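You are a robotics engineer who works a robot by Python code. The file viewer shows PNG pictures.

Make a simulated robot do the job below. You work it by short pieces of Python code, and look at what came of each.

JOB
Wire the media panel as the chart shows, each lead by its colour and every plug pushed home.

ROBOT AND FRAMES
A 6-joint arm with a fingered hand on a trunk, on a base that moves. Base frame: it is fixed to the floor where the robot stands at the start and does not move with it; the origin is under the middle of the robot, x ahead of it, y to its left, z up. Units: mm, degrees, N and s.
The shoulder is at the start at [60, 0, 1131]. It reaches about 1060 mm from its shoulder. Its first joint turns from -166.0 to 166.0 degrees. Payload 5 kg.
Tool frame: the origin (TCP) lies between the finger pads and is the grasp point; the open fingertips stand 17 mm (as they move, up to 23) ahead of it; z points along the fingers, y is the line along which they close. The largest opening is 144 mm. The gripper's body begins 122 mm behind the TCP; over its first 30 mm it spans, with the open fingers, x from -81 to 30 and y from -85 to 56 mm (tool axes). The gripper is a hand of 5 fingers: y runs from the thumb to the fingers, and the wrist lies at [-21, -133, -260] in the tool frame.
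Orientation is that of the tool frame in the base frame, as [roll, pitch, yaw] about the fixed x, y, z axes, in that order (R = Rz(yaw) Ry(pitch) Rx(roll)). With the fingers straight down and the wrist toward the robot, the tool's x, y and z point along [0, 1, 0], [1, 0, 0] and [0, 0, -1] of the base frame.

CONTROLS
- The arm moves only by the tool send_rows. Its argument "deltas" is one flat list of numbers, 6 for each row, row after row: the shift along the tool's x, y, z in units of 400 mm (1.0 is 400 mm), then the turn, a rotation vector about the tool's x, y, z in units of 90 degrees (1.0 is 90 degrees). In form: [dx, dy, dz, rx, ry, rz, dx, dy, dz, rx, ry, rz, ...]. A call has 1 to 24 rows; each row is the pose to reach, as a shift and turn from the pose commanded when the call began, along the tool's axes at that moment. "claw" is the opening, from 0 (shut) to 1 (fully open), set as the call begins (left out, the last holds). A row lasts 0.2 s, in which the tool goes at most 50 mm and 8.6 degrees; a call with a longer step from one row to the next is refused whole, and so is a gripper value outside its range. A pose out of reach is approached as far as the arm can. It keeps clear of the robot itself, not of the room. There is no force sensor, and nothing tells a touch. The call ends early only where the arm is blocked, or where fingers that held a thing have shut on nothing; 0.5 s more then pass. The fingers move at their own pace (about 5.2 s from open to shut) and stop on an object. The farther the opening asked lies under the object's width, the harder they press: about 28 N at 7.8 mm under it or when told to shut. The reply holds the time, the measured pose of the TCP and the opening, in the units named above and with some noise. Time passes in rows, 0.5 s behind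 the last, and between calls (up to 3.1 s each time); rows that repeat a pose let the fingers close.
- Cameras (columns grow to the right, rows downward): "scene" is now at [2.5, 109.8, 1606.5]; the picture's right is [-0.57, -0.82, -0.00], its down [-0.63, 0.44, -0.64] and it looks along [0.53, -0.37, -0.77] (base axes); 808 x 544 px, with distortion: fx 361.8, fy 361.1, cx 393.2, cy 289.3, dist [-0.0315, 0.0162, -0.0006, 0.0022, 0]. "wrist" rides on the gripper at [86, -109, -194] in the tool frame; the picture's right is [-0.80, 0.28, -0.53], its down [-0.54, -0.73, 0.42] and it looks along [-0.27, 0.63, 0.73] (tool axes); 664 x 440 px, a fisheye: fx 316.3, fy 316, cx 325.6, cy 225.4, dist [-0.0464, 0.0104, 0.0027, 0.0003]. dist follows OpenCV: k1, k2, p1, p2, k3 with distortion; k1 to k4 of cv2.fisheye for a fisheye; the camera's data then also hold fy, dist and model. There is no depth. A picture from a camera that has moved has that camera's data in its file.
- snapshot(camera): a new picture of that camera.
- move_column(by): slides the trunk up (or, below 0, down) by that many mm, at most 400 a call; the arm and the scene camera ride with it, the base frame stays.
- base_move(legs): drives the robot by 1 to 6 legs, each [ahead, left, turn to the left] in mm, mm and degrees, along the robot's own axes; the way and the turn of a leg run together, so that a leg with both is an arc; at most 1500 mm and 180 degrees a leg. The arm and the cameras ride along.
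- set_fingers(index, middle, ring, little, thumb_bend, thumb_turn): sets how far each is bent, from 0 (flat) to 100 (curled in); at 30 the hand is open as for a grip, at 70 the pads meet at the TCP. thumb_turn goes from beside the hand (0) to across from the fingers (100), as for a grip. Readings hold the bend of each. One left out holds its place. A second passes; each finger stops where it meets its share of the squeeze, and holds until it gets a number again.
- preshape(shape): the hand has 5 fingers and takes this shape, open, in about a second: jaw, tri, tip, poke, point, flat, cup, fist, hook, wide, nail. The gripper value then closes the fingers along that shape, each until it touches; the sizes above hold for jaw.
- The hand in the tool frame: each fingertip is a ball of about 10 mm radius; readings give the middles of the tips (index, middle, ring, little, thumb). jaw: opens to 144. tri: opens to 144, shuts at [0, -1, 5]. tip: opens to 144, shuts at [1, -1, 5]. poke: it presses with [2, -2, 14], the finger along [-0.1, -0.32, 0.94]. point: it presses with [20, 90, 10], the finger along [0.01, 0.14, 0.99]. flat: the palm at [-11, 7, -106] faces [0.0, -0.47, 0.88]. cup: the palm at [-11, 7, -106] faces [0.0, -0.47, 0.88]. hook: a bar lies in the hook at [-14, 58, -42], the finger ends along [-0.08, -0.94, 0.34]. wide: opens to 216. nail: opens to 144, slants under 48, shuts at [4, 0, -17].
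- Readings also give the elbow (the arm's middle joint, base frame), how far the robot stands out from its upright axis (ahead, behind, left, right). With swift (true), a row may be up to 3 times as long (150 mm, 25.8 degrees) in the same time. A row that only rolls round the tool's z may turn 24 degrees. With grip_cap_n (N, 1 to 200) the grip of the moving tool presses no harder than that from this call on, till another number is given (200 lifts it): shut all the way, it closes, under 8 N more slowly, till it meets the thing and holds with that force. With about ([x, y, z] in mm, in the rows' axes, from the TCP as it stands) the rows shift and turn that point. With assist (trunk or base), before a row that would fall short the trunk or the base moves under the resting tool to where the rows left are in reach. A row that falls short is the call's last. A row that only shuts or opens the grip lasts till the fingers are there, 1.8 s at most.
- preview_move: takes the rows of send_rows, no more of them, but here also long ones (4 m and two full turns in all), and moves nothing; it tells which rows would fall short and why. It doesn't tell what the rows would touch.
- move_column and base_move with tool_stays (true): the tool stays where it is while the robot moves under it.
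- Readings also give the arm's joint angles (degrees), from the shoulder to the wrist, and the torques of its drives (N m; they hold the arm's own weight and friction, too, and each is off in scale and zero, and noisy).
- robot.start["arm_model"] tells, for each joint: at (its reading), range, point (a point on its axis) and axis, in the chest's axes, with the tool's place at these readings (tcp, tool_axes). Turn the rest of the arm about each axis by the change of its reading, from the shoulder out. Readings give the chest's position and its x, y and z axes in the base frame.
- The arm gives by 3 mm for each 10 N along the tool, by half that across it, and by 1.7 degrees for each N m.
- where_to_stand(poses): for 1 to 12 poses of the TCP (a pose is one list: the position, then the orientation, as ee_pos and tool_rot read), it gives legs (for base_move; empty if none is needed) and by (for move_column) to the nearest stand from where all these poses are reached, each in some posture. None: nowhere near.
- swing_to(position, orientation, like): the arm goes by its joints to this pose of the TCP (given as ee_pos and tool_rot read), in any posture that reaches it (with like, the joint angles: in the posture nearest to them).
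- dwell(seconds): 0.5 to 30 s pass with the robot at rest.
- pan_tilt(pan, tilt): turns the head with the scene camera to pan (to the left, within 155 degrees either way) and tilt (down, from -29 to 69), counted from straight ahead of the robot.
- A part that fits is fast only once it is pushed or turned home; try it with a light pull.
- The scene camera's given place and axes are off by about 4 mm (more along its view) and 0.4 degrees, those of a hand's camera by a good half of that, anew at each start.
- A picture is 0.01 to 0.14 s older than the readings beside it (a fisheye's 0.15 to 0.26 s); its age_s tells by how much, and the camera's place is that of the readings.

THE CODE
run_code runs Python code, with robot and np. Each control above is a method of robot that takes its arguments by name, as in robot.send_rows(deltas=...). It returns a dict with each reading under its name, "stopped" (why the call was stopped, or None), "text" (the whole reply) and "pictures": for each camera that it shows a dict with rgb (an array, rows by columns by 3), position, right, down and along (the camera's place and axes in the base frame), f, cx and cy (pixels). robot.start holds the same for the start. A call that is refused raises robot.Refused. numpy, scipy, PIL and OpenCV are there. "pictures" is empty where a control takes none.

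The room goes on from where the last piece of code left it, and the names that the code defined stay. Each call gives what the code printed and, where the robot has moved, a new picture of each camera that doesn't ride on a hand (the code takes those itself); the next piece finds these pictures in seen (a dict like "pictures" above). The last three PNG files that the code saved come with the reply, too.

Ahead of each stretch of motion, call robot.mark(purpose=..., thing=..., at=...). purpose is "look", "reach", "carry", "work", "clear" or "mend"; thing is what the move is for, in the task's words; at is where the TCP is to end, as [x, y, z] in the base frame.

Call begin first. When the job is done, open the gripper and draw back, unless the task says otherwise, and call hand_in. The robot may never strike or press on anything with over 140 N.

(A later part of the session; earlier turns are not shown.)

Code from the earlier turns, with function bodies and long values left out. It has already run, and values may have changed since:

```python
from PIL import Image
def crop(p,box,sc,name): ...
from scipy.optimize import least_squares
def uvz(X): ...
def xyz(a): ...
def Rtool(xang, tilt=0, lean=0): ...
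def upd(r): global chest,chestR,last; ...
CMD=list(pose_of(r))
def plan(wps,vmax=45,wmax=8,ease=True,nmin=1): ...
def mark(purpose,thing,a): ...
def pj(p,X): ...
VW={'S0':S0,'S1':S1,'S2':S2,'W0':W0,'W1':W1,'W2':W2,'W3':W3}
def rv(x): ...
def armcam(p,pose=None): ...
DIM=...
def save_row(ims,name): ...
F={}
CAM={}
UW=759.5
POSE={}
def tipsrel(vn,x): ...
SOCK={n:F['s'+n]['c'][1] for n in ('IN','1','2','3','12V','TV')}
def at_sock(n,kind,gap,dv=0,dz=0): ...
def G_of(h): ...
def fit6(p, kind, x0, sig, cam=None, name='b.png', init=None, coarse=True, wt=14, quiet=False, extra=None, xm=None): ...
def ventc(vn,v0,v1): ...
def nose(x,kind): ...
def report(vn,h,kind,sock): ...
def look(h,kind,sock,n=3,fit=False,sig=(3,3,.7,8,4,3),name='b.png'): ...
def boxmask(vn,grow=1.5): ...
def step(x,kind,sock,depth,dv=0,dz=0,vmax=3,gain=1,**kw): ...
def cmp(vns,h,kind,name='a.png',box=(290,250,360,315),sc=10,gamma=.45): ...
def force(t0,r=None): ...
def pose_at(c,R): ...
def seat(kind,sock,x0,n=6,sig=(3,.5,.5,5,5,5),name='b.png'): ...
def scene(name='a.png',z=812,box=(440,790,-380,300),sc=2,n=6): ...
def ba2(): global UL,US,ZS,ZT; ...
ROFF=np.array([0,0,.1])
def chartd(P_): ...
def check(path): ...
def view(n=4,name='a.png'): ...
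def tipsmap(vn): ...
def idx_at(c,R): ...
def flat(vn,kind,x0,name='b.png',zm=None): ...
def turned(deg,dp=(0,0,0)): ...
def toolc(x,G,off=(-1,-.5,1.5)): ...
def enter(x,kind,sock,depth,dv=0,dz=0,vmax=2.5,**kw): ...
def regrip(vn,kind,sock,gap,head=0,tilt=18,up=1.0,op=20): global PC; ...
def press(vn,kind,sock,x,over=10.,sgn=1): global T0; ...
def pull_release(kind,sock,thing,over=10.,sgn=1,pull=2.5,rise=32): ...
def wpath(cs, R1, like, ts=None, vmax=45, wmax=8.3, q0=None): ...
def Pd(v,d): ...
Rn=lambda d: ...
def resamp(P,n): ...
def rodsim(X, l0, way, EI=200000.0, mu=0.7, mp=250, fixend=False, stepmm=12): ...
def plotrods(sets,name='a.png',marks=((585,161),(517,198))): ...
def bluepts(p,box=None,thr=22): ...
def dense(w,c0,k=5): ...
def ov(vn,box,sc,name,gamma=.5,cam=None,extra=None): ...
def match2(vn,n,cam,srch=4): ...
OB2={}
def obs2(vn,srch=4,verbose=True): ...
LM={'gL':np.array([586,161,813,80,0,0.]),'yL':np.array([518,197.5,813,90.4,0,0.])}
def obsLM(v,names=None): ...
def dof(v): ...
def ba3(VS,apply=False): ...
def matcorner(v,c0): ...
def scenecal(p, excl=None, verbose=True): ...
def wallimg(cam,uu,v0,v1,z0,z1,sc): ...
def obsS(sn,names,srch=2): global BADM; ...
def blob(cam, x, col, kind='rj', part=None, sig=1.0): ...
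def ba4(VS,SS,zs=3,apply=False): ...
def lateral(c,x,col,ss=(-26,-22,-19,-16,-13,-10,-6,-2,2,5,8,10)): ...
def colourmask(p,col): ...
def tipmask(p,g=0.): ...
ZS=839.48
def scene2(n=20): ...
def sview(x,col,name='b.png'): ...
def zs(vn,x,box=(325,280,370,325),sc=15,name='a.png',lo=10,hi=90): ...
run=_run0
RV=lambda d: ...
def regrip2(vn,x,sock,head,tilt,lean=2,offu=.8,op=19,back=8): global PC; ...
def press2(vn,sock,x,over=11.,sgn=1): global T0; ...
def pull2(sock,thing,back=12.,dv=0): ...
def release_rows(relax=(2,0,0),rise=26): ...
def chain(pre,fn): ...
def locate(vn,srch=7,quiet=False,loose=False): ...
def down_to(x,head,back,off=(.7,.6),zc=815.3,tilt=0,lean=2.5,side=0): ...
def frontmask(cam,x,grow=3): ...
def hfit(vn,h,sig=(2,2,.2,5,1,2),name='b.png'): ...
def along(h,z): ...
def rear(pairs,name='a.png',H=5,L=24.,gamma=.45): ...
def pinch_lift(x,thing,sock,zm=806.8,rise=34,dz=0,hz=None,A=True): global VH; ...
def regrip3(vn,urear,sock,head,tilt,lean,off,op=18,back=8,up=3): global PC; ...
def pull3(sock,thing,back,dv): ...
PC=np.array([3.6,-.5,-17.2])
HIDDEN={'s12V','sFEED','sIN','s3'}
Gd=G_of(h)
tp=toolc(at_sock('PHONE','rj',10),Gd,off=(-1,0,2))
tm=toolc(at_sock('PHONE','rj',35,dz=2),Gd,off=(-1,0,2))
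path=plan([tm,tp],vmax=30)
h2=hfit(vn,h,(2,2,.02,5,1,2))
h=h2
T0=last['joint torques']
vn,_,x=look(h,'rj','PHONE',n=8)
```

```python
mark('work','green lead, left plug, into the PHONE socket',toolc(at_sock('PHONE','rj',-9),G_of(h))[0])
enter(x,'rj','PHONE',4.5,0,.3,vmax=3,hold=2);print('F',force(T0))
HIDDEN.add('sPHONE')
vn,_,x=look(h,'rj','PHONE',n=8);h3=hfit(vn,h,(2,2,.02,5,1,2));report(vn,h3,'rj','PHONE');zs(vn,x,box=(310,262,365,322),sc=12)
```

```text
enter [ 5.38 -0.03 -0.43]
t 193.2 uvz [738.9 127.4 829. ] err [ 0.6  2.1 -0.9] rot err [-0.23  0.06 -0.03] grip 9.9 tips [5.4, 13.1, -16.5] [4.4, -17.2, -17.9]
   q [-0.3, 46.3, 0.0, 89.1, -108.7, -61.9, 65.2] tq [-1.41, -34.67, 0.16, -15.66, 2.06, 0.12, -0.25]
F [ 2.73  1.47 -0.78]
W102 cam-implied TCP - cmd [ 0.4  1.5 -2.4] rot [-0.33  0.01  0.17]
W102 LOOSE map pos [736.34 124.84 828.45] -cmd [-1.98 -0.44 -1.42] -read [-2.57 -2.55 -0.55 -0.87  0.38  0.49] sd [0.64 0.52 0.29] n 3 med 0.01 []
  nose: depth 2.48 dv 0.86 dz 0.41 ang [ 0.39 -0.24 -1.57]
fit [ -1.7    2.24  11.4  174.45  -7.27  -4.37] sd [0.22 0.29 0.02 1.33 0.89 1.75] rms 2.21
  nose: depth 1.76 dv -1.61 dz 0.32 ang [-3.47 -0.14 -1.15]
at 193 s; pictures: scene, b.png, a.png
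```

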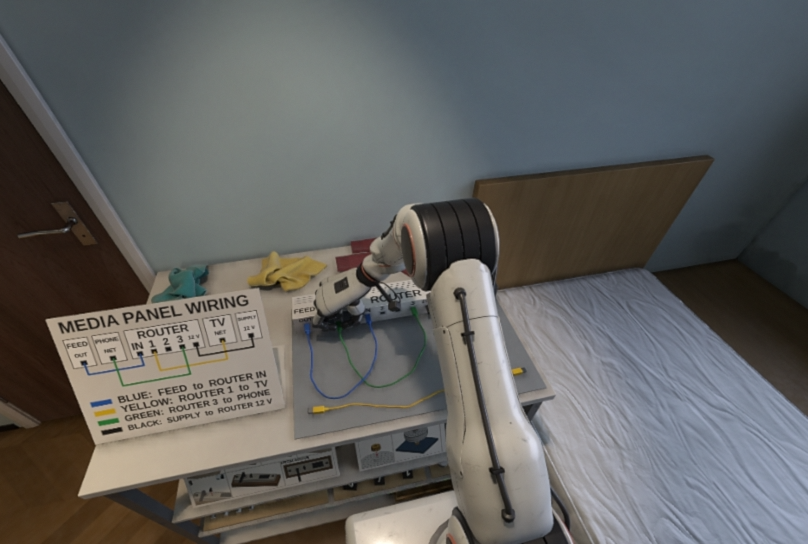

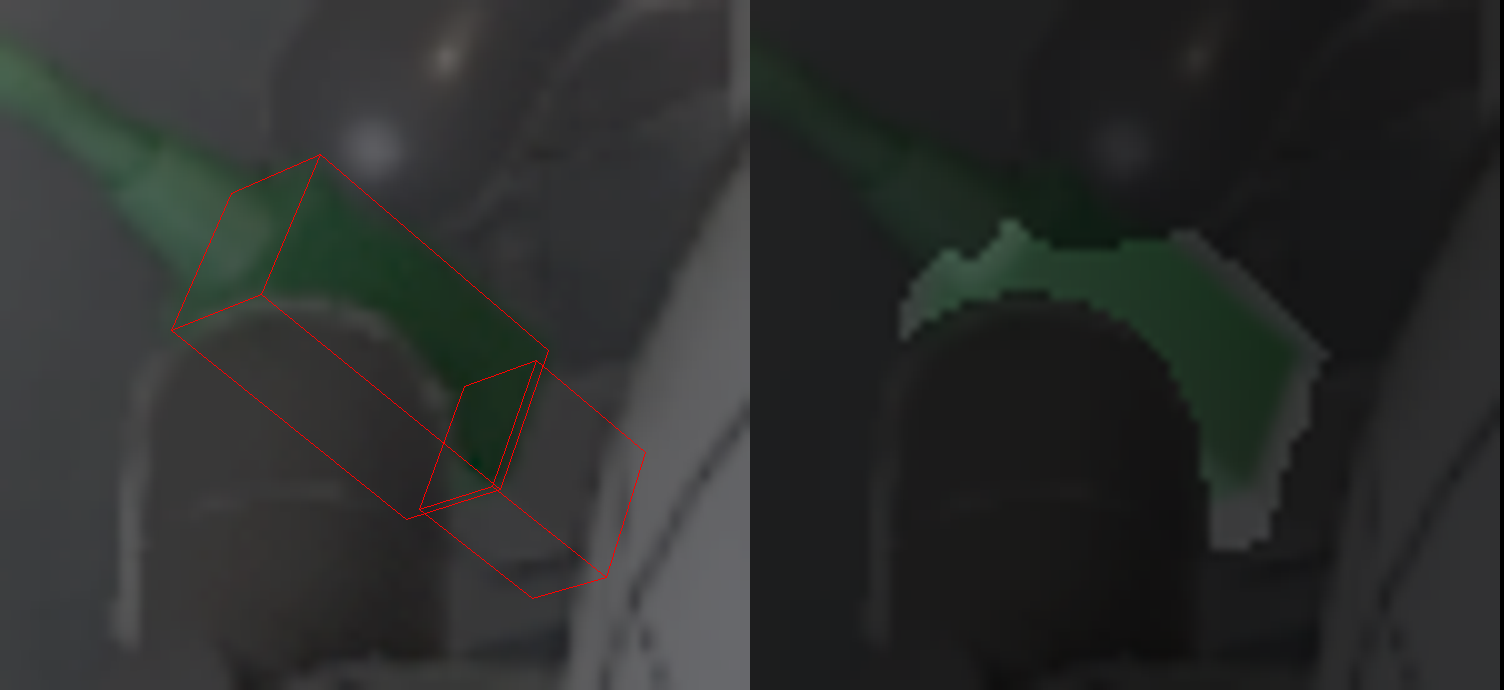

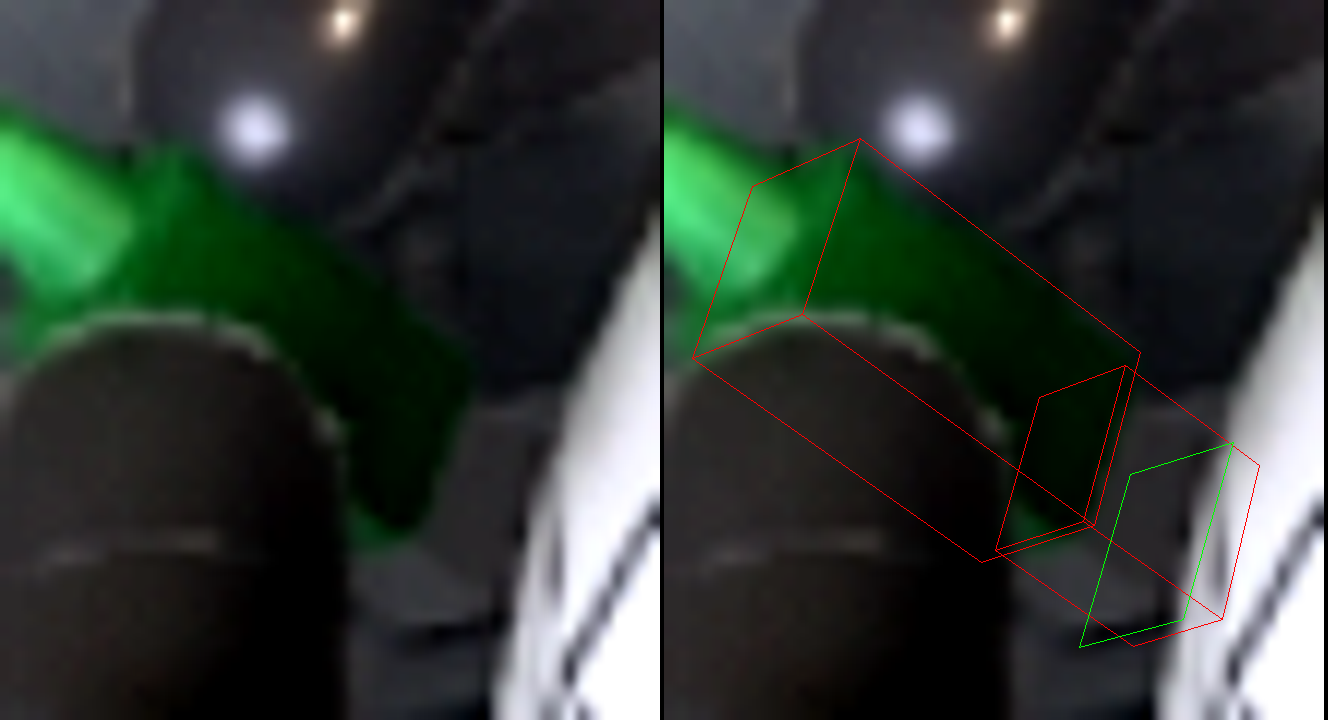

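```python
vn2=view(20,None)
print([k for k in OB2 if k[0]==vn2])
ims=[]
for v in ('W101',vn2,'W64','W66'):
    a=VW[v]['rgb'].astype(float);lo,hi=(5,80) if v not in('W64','W66') else (5,140)
    im=Image.fromarray((255*np.clip((a-lo)/(hi-lo),0,1)**.7).astype(np.uint8)).crop((325,275,365,345));ims.append(np.array(im.resize((360,630),Image.BICUBIC)))
save_row(ims,'c.png');crop(VW[vn2],(0,0,664,440),2,'a.png')
x3=report(vn2,h3,'rj','PHONE');sview(x3,'g')
```

```text
W103 cam-implied TCP - cmd [ 0.4  1.5 -2.4] rot [-0.33  0.01  0.17]
W103 LOOSE map pos [736.33 124.83 828.44] -cmd [-1.99 -0.45 -1.42] -read [-2.58 -2.55 -0.56 -0.87  0.38  0.5 ] sd [0.64 0.52 0.29] n 3 med 0.01 []
[('W103', 'rvl'), ('W103', 'wIN'), ('W103', 'mc')]
  nose: depth 1.75 dv -1.61 dz 0.32 ang [-3.47 -0.14 -1.16]
[[0.09 0.1  0.04 1.38 1.82 1.71]
 [0.16 0.19 0.16 1.23 1.78 1.78]]
at 193 s; pictures: c.png, a.png, b.png
```

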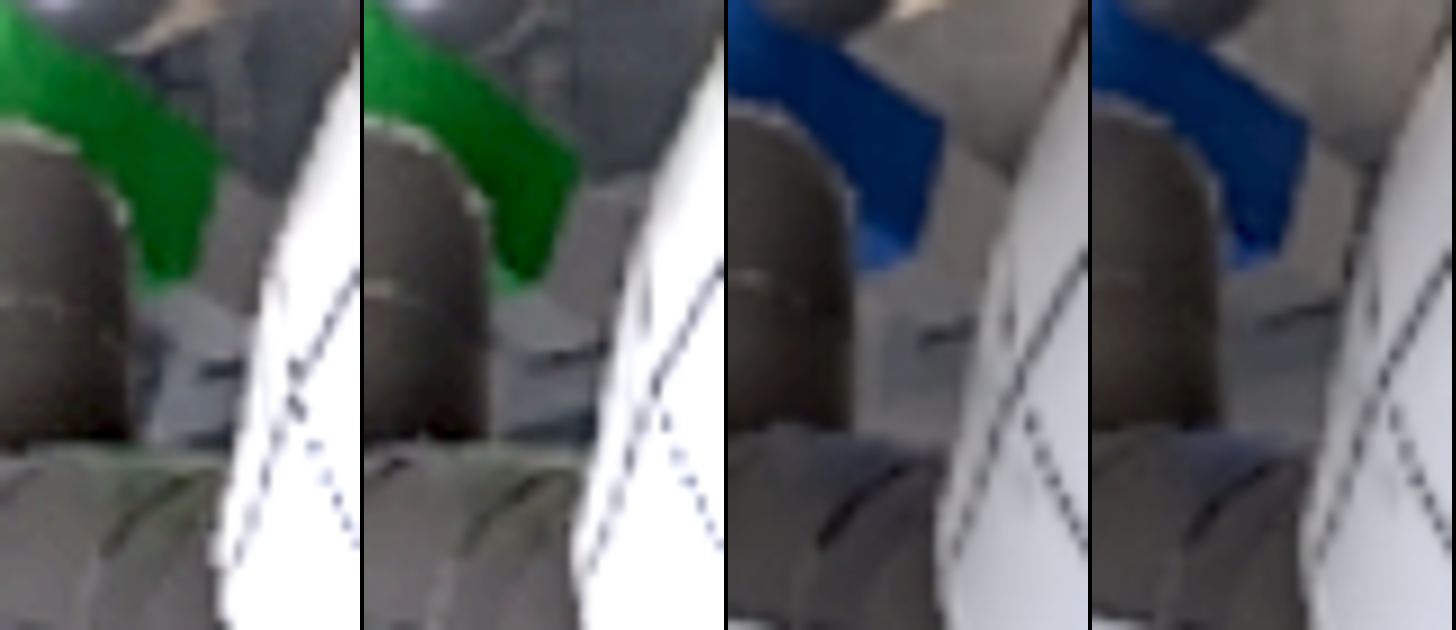

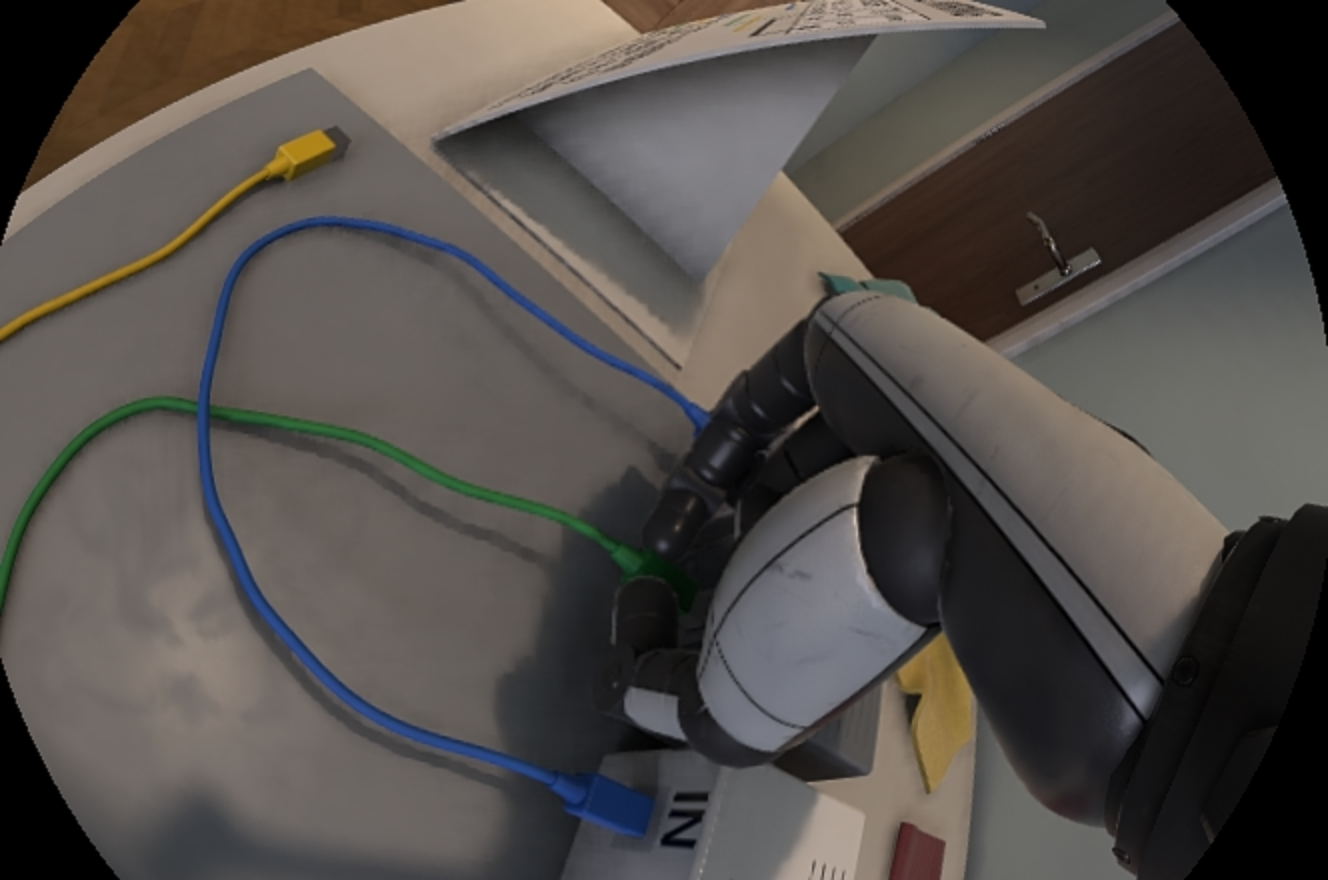

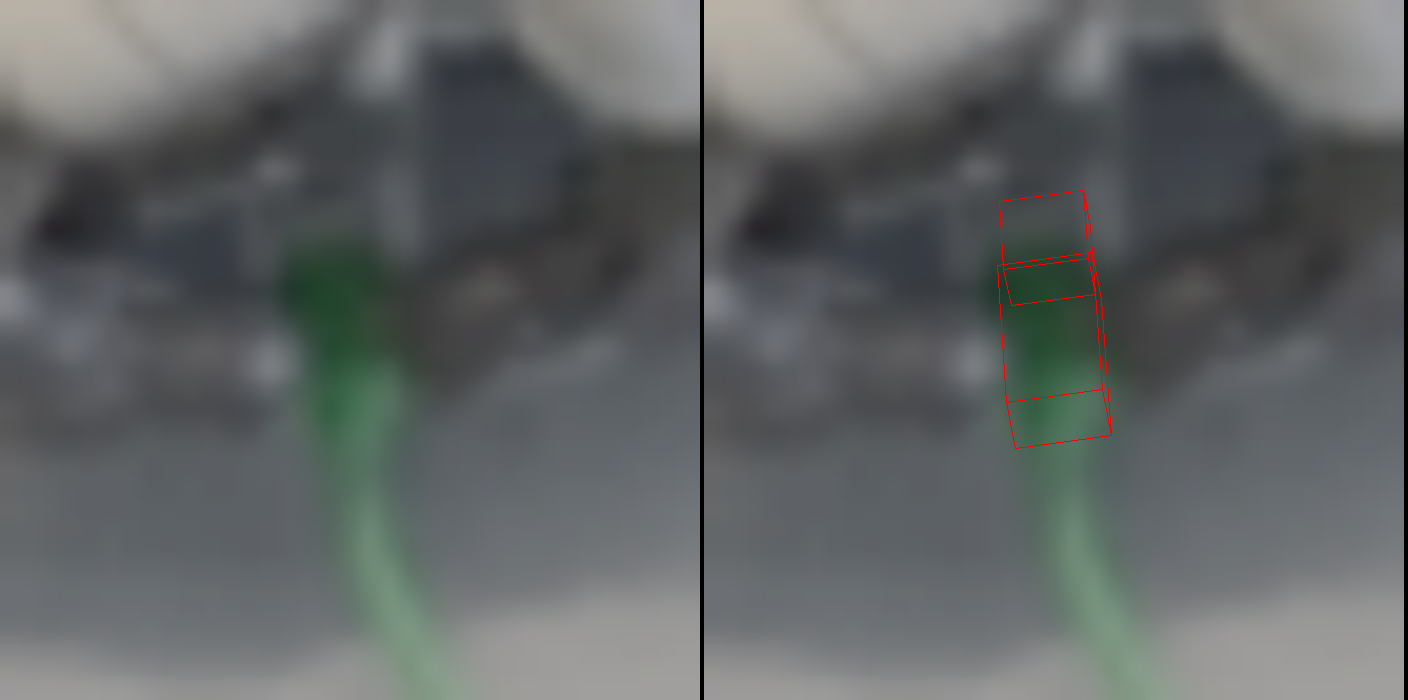

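```python
for k in('W63','W64','W65','W67','W68','W69','W70','W71','W101','W103'):
    c_,R_=VW[k]['cmd'];pm,Rm=POSE[k];print(k,'cmd pinch',uvz(c_+R_@PC),'map pinch',uvz(pm+Rm@PC),'z axis',uvz(R_[:,2]).round(3),'x',uvz(R_[:,0]).round(3))
rear([('W64','FEED'),('W66','FEED'),('W67','FEED'),('W68','FEED')],'a.png');rear([('W69','FEED'),('W71','FEED'),('W101','PHONE'),('W103','PHONE')],'b.png');rear([('W100','IN'),('W103','IN'),('W83','IN')],'c.png')
```

```text
W63 cmd pinch [726.79 208.6  846.62] map pinch [725.57 208.65 843.55] z axis [ 0.15  0.09 -0.98] x [-0.99  0.03 -0.14]
W64 cmd pinch [729.79 208.5  846.12] map pinch [730.22 208.44 843.65] z axis [ 0.15  0.09 -0.98] x [-0.99  0.03 -0.14]
W65 cmd pinch [733.79 208.   846.32] map pinch [731.89 208.14 843.81] z axis [ 0.15  0.09 -0.98] x [-0.99  0.03 -0.14]
W67 cmd pinch [738.79 207.2  846.82] map pinch [733.84 207.88 844.02] z axis [ 0.15  0.09 -0.98] x [-0.99  0.03 -0.14]
W68 cmd pinch [743.07 207.2  846.87] map pinch [742.88 206.89 845.04] z axis [ 0.41  0.09 -0.91] x [-0.91  0.03 -0.41]
W69 cmd pinch [723.56 209.37 842.09] map pinch [725.68 209.55 840.83] z axis [ 0.38  0.04 -0.93] x [-0.93  0.02 -0.38]
W70 cmd pinch [734.56 207.86 841.73] map pinch [726.77 209.23 838.11] z axis [ 0.38  0.04 -0.93] x [-0.93  0.02 -0.38]
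W71 cmd pinch [722.26 208.76 841.73] map pinch [724.75 207.62 840.32] z axis [ 0.38  0.04 -0.93] x [-0.93  0.02 -0.38]
W101 cmd pinch [727.06 123.62 846.77] map pinch [727.21 122.35 845.12] z axis [ 0.14  0.07 -0.99] x [-0.99 -0.02 -0.14]
W103 cmd pinch [732.44 123.58 846.35] map pinch [730.59 123.4  845.  ] z axis [ 0.14  0.07 -0.99] x [-0.99 -0.02 -0.14]
at 193 s; pictures: a.png, b.png, c.png
```

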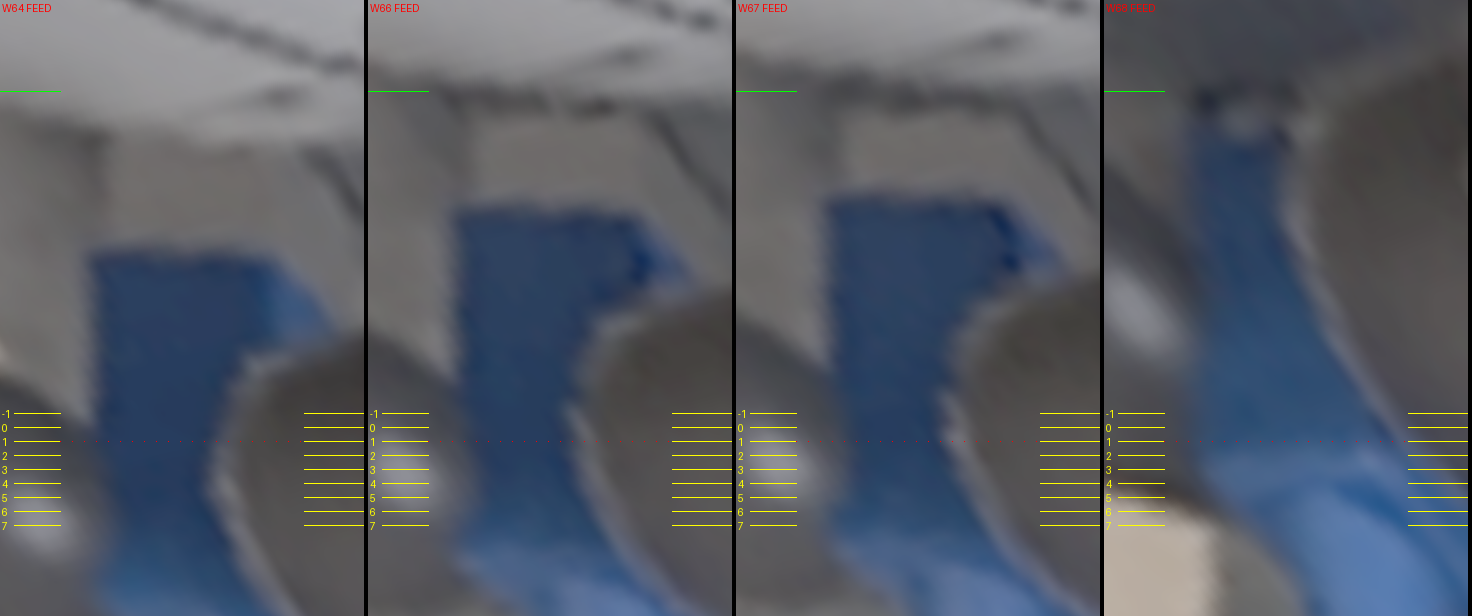

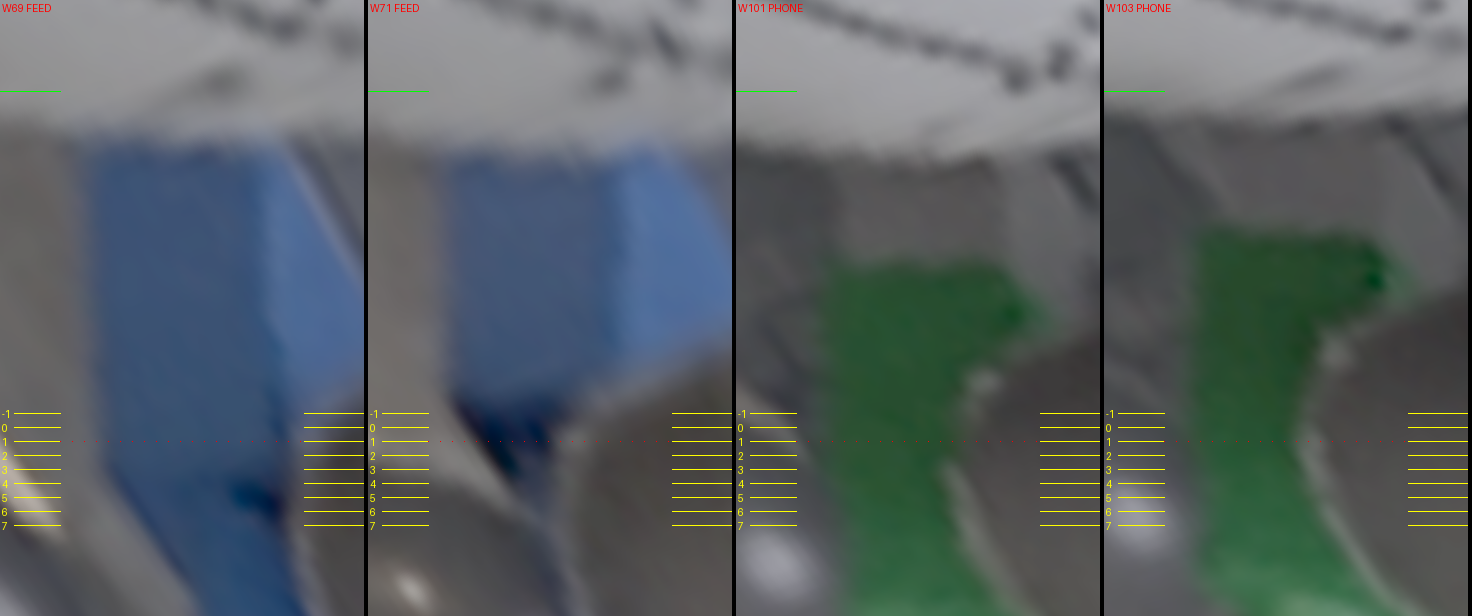

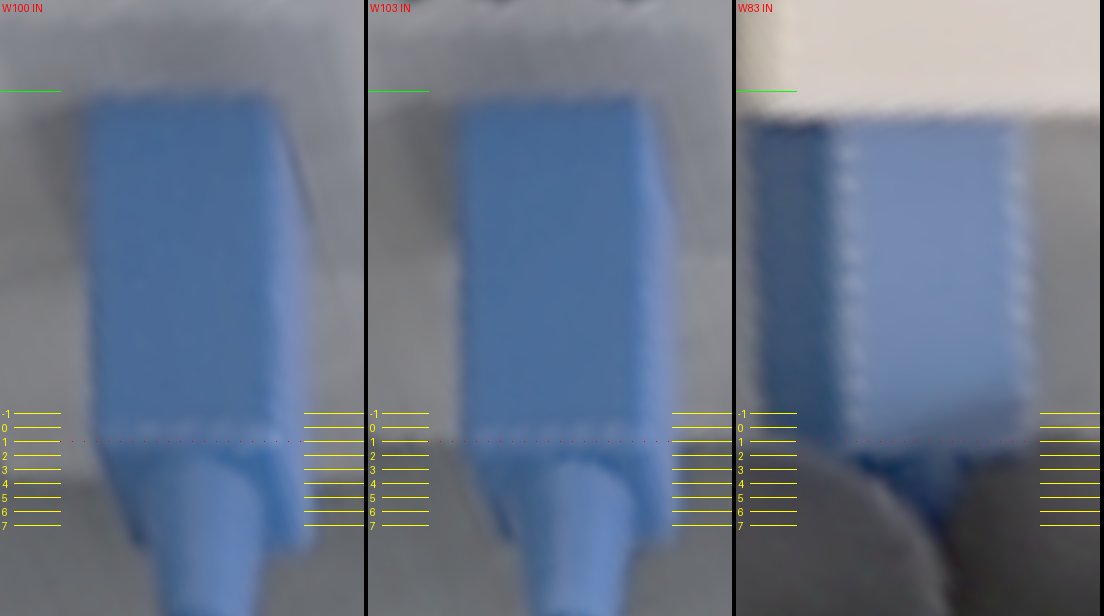

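```python
R0=CMD[1].copy();c0=uvz(CMD[0]+R0@PC);RV=lambda a:rv(xyz((0,-a,0)))@R0
path=[pose_at(c0+[du,dv,dz],RV(a)) for du,dv,dz,a in((3,-.8,0,0),(4.5,-1,0,3),(6,-1.1,0,8),(7.5,-1.2,0,13),(9.5,-1.2,0,16))]
print(uvz(RV(16)[:,2]));assert check(path)<1
run(path,hold=2);print('F',force(T0))
vn=view(10,'b.png');rear([('W68','FEED'),(vn,'PHONE')]);print([k for k in OB2 if k[0]==vn])
```

```text
[ 0.4   0.07 -0.91]
rows 5 end q [ -0.  41.   0. 102. -93. -50.  33.] err 0.0 max dq 10.4 min |q6| 50 chart clearance arm/cam/hand [199. 254. 128.]
t 194.7 uvz [749.  124.9 831.4] err [-3.1  0.8 -0.7] rot err [-0.28  0.15 -0.01] grip 9.3 tips [5.4, 13.1, -16.5] [4.4, -17.2, -17.9]
   q [-0.1, 40.8, 0.0, 101.7, -93.4, -49.7, 33.5] tq [-0.31, -34.48, -0.17, -19.1, 2.41, 0.54, -0.4]
F [ 8.25  1.36 -1.75]
W104 cam-implied TCP - cmd [-1.1  2.1 -2.5] rot [-0.28  0.02  0.21]
W104 LOOSE map pos [748.59 124.29 830.44] -cmd [-3.55  0.21 -1.68] -read [-0.41 -0.57 -0.96  0.11 -0.19  0.13] sd [4.48 1.42 3.25] n 2 med 0.0 []
[('W104', 'rvl'), ('W104', 'wIN')]
at 195 s; pictures: scene, b.png, a.png
```

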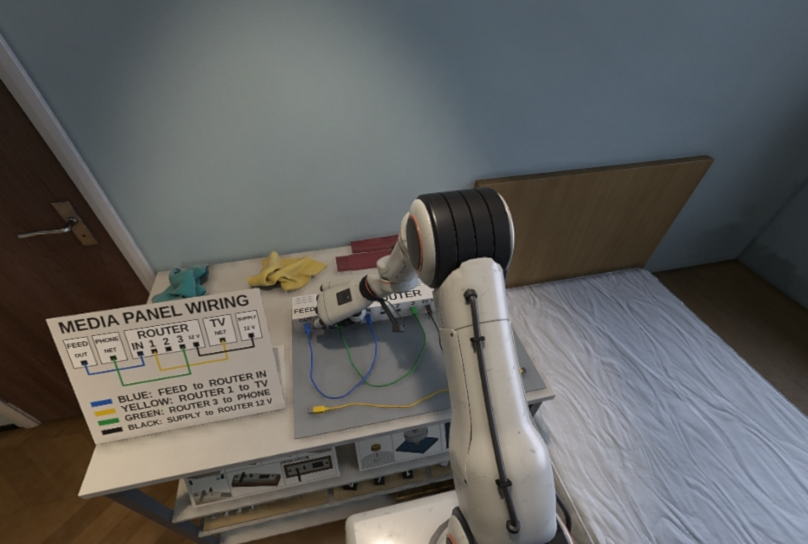

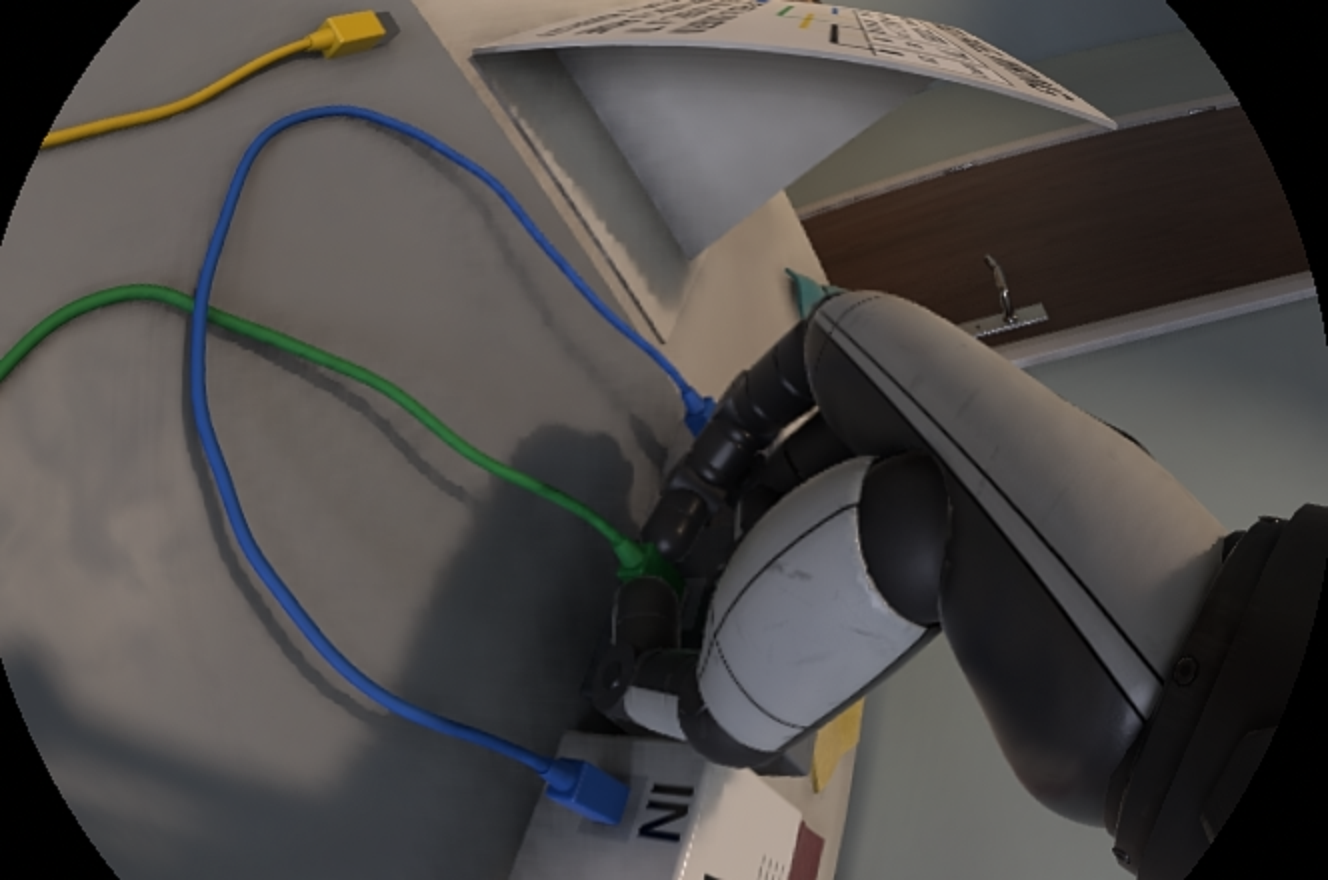

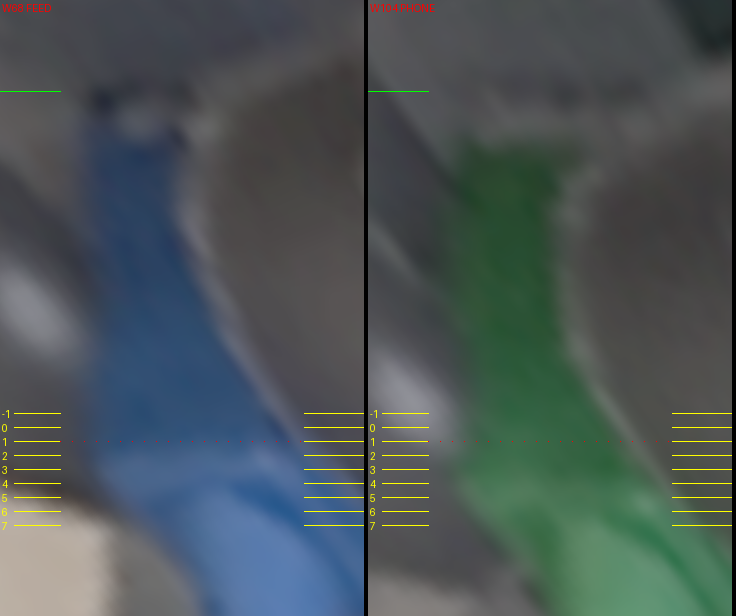

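```python
x=np.array([UW-4-12.15,SOCK['PHONE'],ZS,0,0,0])
mark('work','green lead, left plug: press home in PHONE',pose_at((UW-24.3-8,SOCK['PHONE'],ZS+.7),Rtool(180,-22,2))[0])
vn,x=regrip2(vn,x,'PHONE',180,-22,2,offu=1.5)
rear([('W69','FEED'),(vn,'PHONE')]);print([k for k in OB2 if k[0]==vn]);print(tipsmap(vn),tipsmap('W69'))
```

```text
t 196.4 uvz [731.7 124.3 826.1] err [-0.2  0.7 -1.3] rot err [-0.21 -0.04 -0.09] grip 19.1 tips [4.1, 20.2, -15.7] [4.8, -20.4, -18.0]
   q [-0.8, 38.9, 0.0, 105.3, -92.7, -46.8, 33.7] tq [-1.32, -30.49, 0.33, -14.04, 1.16, -0.84, 0.03]
W105 cam-implied TCP - cmd [ 0.1  0.7 -2.8] rot [-0.18 -0.06  0.05]
W105 LOOSE map pos [728.32 122.6  827.92] -cmd [-3.57 -0.91  0.55] -read [-3.42 -1.65  1.82  0.04  0.47  0.38] sd [2.41 0.42 1.59] n 3 med 0.02 []
fit [741.63 122.26 839.63   0.67   0.5   -0.31] sd [0.73 0.4  0.52 1.55 2.34 2.27] rms 1.79
  GAP 5.72
tips in plug frame [[-22.7, 20.3, 2.4], [-24.5, -20.3, 2.7]]
[('W105', 'rvl'), ('W105', 'pvr'), ('W105', 'wIN')]
[[718.69 142.31 841.71]
 [717.3  101.67 842.18]] [[725.82 229.99 840.36]
 [726.58 188.93 840.84]]
at 196 s; pictures: scene, b.png, a.png
```

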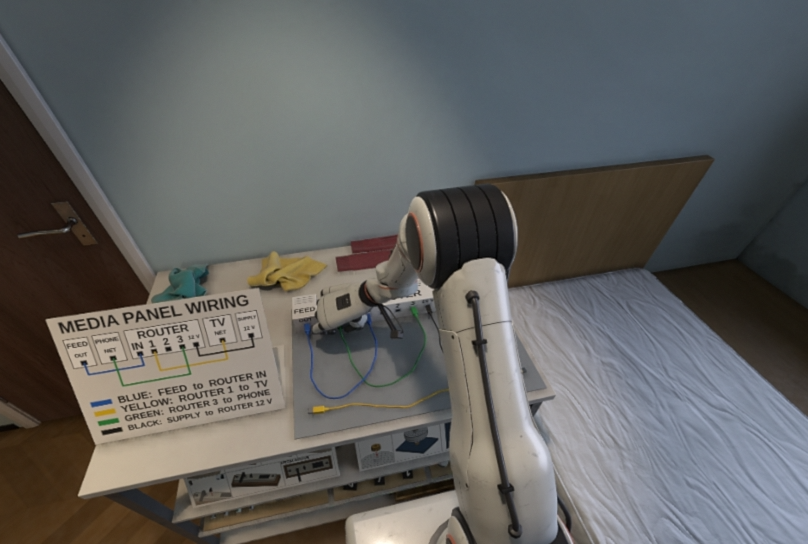

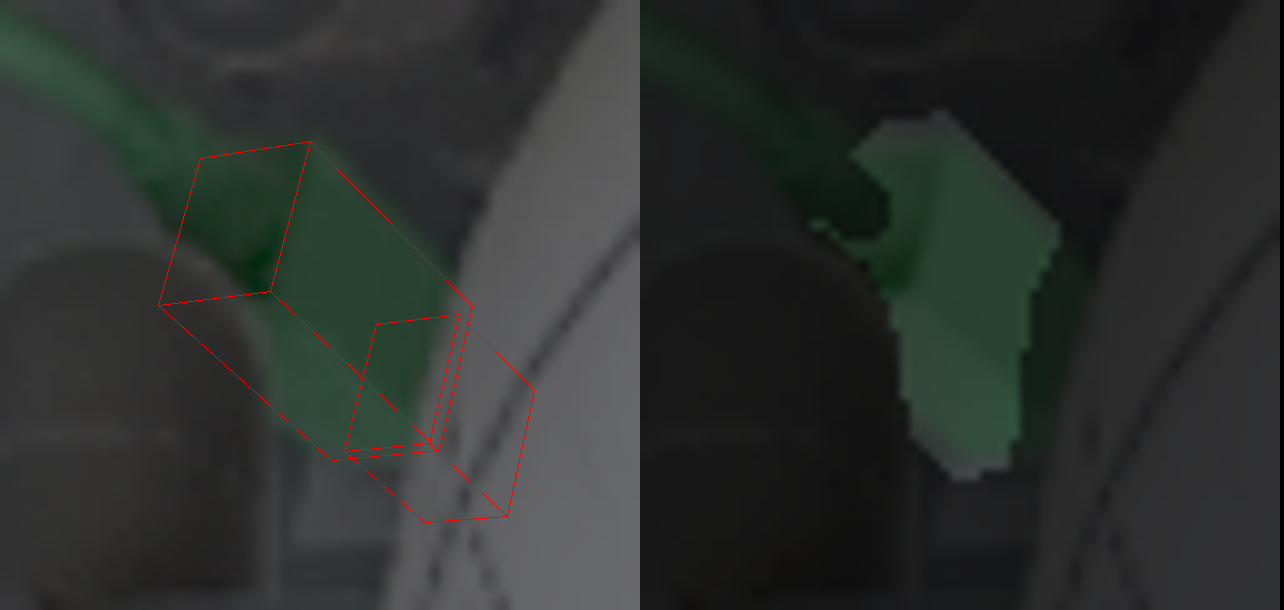

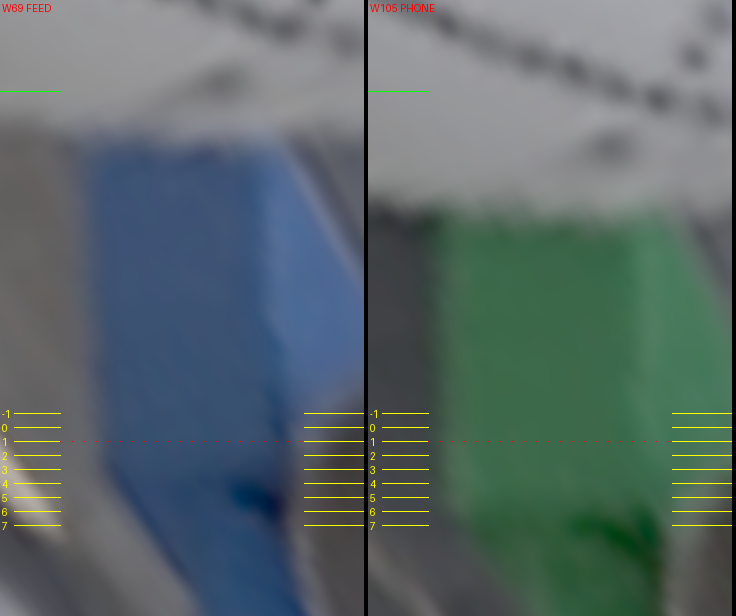

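```python
XY=[flat(v,'rj',[517.5,199,0,90,0,0],name=None,zm=806.7) for v in('W100','W101','W103')];XYL=np.mean(XY,0);print(XYL)
XIN=np.mean([fit6(VW[v],'rj',at_sock('IN','rj',.3-DIM['rj']['nl']),(3,2,0,0,0,0),cam=CAM[v],name=None) for v in('W100','W101')],0)
def locate2(vn,extra):
    p=VW[vn];ns=[k[1] for k in OB2 if k[0]==vn];X=[F[n]['c'] if n in F else LM[n][:3] for n in ns];ob=[OB2[vn,n][0] for n in ns];W=[OB2[vn,n][1] for n in ns]
    for x_ in extra:
        y=fit6(p,'rj',x_,(6,6,0,0,0,0),cam=CAM[vn],name=None);X.append(x_[:3]);ob.append(pj(CAM[vn],xyz([y[:3]]))[0]);W.append(np.eye(2)/.25)
    X=xyz(np.array(X));ob=np.array(ob);W=np.array(W);d=np.r_[.5,-1,0,ROFF]
    f=lambda d:np.r_[np.einsum('nij,nj->ni',W,pj(armcam(p,Pd(vn,d)),X)-ob).ravel(),(d[:3]-[.5,-1,0])/3,(d[3:]-ROFF)/[.6,.6,1]]
    s=least_squares(f,d,loss='soft_l1');d=s.x;POSE[vn]=Pd(vn,d);CAM[vn]=armcam(p,POSE[vn]);sd=np.sqrt(np.diag(np.linalg.pinv(s.jac.T@s.jac)))
    print(vn,'L2 map pos',uvz(POSE[vn][0]),'-cmd',uvz(POSE[vn][0]-p['cmd'][0]),'-read',d,'sd',sd[:3],'res',(pj(CAM[vn],X)-ob).round(2).tolist())
locate2('W104',[XYL,XIN]);locate2('W105',[XYL,XIN])
vn=view(16,None);locate2(vn,[XYL,XIN])
x=fit6(VW[vn],'rj',np.array([743,SOCK['PHONE'],ZS,0,0,0]),(3,.5,.7,4,5,3),cam=CAM[vn],xm=boxmask(vn),name='b.png');print('GAP',UW-x[0]-12.15);tipsrel(vn,x);rear([('W69','FEED'),('W104','PHONE'),(vn,'PHONE'),(vn,'IN')])
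```

```text
fit [516.1  196.8  811.7   85.32   0.     0.  ] sd [0.13 0.21 0.56] rms 2.46
tips in plug frame [[-44.5, -202.6, 32.3], [-75.2, -208.6, 31.8]]
fit [516.25 197.53 811.7   84.91   0.     0.  ] sd [0.13 0.23 0.57] rms 2.44
tips in plug frame [[-41.9, -214.8, 32.5], [-72.6, -219.6, 32.7]]
fit [515.65 197.85 811.7   84.32   0.     0.  ] sd [0.13 0.21 0.61] rms 2.51
tips in plug frame [[-39.5, -217.7, 33.0], [-69.5, -222.6, 33.2]]
[516.   197.39 811.7   84.85   0.     0.  ]
fit [746.18  40.53 839.48   0.     0.     0.  ] sd [0.21 0.11] rms 1.58
fit [745.28  40.35 839.48   0.     0.     0.  ] sd [0.16 0.09] rms 3.11
fit [517.91 200.9  811.7   84.85   0.     0.  ] sd [0.12 0.21] rms 2.45
fit [746.39  40.76 839.48   0.     0.     0.  ] sd [0.18 0.09] rms 1.88
W104 L2 map pos [746.7  123.43 829.93] -cmd [-5.43 -0.66 -2.19] -read [-2.3  -1.44 -1.47 -0.79  0.02  0.42] sd [0.44 0.4  0.43] res [[-0.13, 0.45], [0.17, 0.0], [-0.08, 0.02], [-0.1, -0.32]]
fit [513.   202.48 811.7   84.85   0.     0.  ] sd [0.11 0.22] rms 2.57
fit [745.43  40.35 839.48   0.     0.     0.  ] sd [0.2 0.1] rms 2.05
W105 L2 map pos [730.29 122.85 826.37] -cmd [-1.6  -0.67 -1.  ] -read [-1.45 -1.41  0.27  0.1  -0.05  0.7 ] sd [0.34 0.16 0.14] res [[-0.17, 0.63], [0.04, -0.04], [0.09, 0.01], [-0.06, 0.01], [-0.04, -0.23]]
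W106 cam-implied TCP - cmd [ 0.1  0.7 -2.8] rot [-0.18 -0.06  0.05]
W106 LOOSE map pos [730.23 122.83 826.52] -cmd [-1.65 -0.69 -0.85] -read [-1.5  -1.43  0.42 -0.18  0.18  0.25] sd [2.67 0.45 1.7 ] n 3 med 0.01 []
fit [516.19 200.73 811.7   84.85   0.     0.  ] sd [0.11 0.19] rms 2.41
fit [745.79  40.37 839.48   0.     0.     0.  ] sd [0.19 0.09] rms 2.03
W106 L2 map pos [730.27 122.74 826.11] -cmd [-1.62 -0.78 -1.25] -read [-1.47 -1.51  0.01 -0.06 -0.05  0.76] sd [0.35 0.17 0.14] res [[-0.18, 0.68], [-0.03, 0.5], [0.1, -0.0], [-0.09, 0.0], [-0.04, -0.27]]
fit [742.27 122.1  839.3    1.53   1.8    0.64] sd [0.78 0.4  0.52 1.91 2.43 2.09] rms 1.78
GAP 5.076647926087594
tips in plug frame [[-21.3, 20.9, 0.9], [-23.5, -19.7, 2.0]]
at 196 s; pictures: b.png, a.png
```

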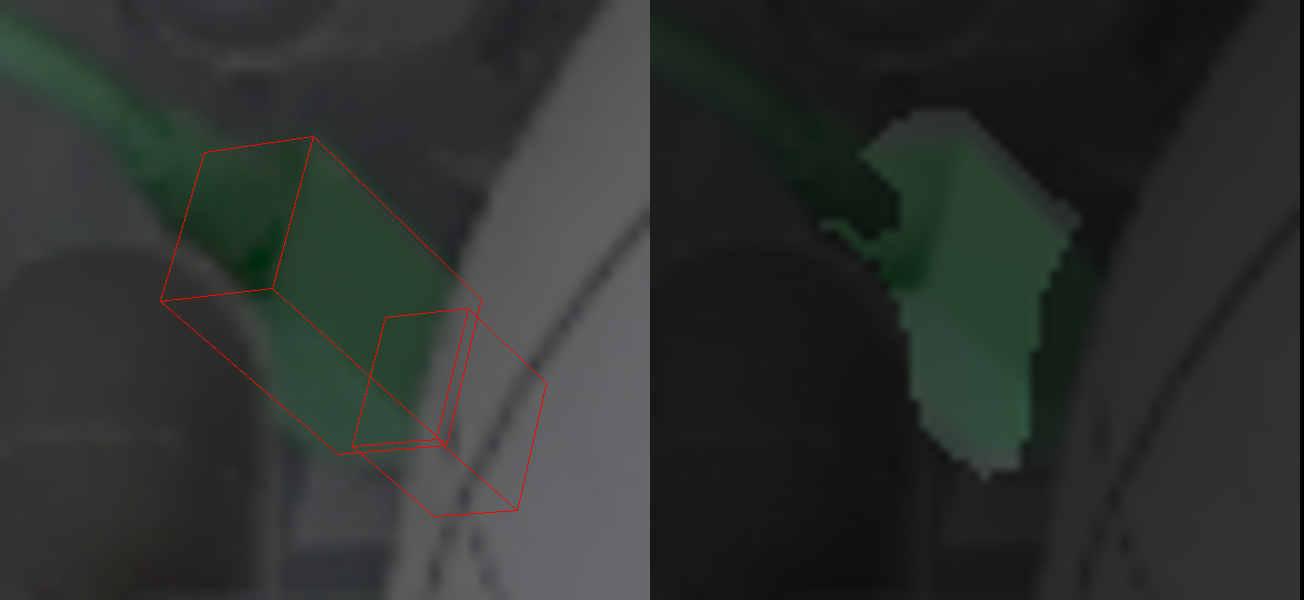

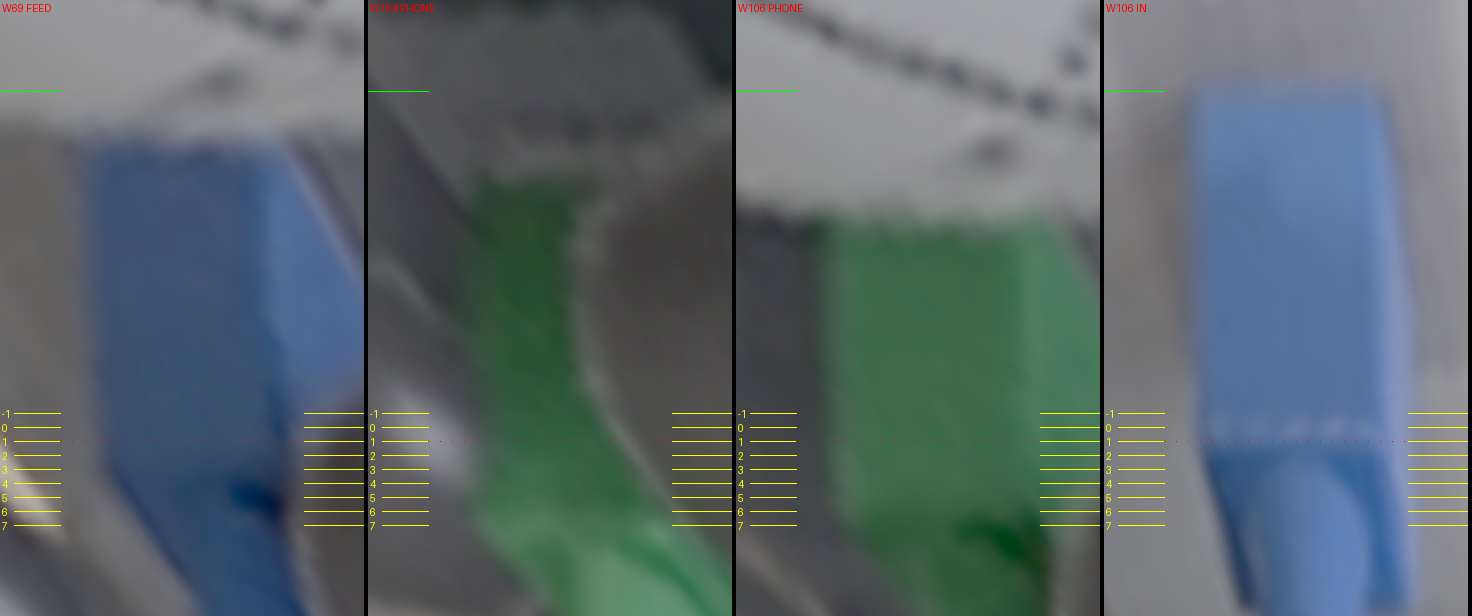

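```python
vn,x=press2(vn,'PHONE',x,over=11.5,sgn=-.5)
vn=view(16,None);locate2(vn,[XYL,XIN]);rear([('W70','FEED'),('W71','FEED'),(vn,'PHONE'),(vn,'IN')]);print(tipsmap(vn),tipsmap('W70'))
```

```text
adjust [ 2.3   0.1  -0.17]
t 197.3 uvz [736.2 125.5 828.1] err [2.  1.9 0.9] rot err [-0.21 -0.04 -0.09] grip 7.1 tips [5.0, 11.0, -16.1] [3.4, -16.7, -17.6]
   q [-0.8, 39.2, 0.0, 104.7, -93.0, -46.8, 34.2] tq [-1.01, -31.37, 0.28, -14.23, 1.49, -0.7, -0.08]
F [ 0.78 -0.22  0.6 ]
t 199.2 uvz [741.9 125.8 825.9] err [-7.9  3.1 -1.3] rot err [-0.03 -0.04  0.28] grip 3.4 tips [6.5, 8.2, -17.3] [5.3, -11.7, -20.2]
   q [-0.8, 40.4, 0.0, 103.0, -93.7, -47.2, 35.0] tq [2.79, -37.6, 0.2, -26.47, 3.68, 2.84, -1.06]
F [22.99 -1.17 -0.31]
W107 cam-implied TCP - cmd [-7.1  4.  -2.8] rot [-0.13 -0.31  0.33]
W107 LOOSE map pos [739.17 124.15 822.19] -cmd [-10.6    1.45  -5.  ] -read [-2.74 -1.64 -3.71  0.39 -1.35  4.02] sd [5.17 1.74 3.52] n 2 med 0.01 []
fit [746.32 122.14 839.4    0.04   0.7    0.17] sd [0.97 0.28 0.28 2.67 2.56 2.81] rms 1.68
  GAP 1.03
tips in plug frame [[-20.5, 8.7, -3.3], [-19.1, -11.3, -1.0]]
W108 cam-implied TCP - cmd [-7.1  4.  -2.8] rot [-0.13 -0.31  0.33]
W108 LOOSE map pos [739.19 124.15 822.23] -cmd [-10.58   1.46  -4.96] -read [-2.72 -1.63 -3.67  0.39 -1.34  3.95] sd [5.16 1.74 3.52] n 2 med 0.01 []
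fit [518.17 201.07 811.7   84.85   0.     0.  ] sd [0.2  0.22] rms 2.63
fit [747.63  39.41 839.48   0.     0.     0.  ] sd [0.18 0.09] rms 2.31
W108 L2 map pos [736.67 122.71 821.57] -cmd [-13.09   0.01  -5.62] -read [-5.23 -3.08 -4.33 -0.94 -0.96  4.08] sd [0.6  0.58 0.47] res [[-0.07, 0.23], [0.19, 0.04], [-0.06, 0.03], [-0.24, -2.91]]
[[723.39 129.66 835.13]
 [724.85 109.76 837.87]] [[725.92 218.75 837.48]
 [725.73 198.28 839.11]]
at 199 s; pictures: scene, b.png, a.png
```

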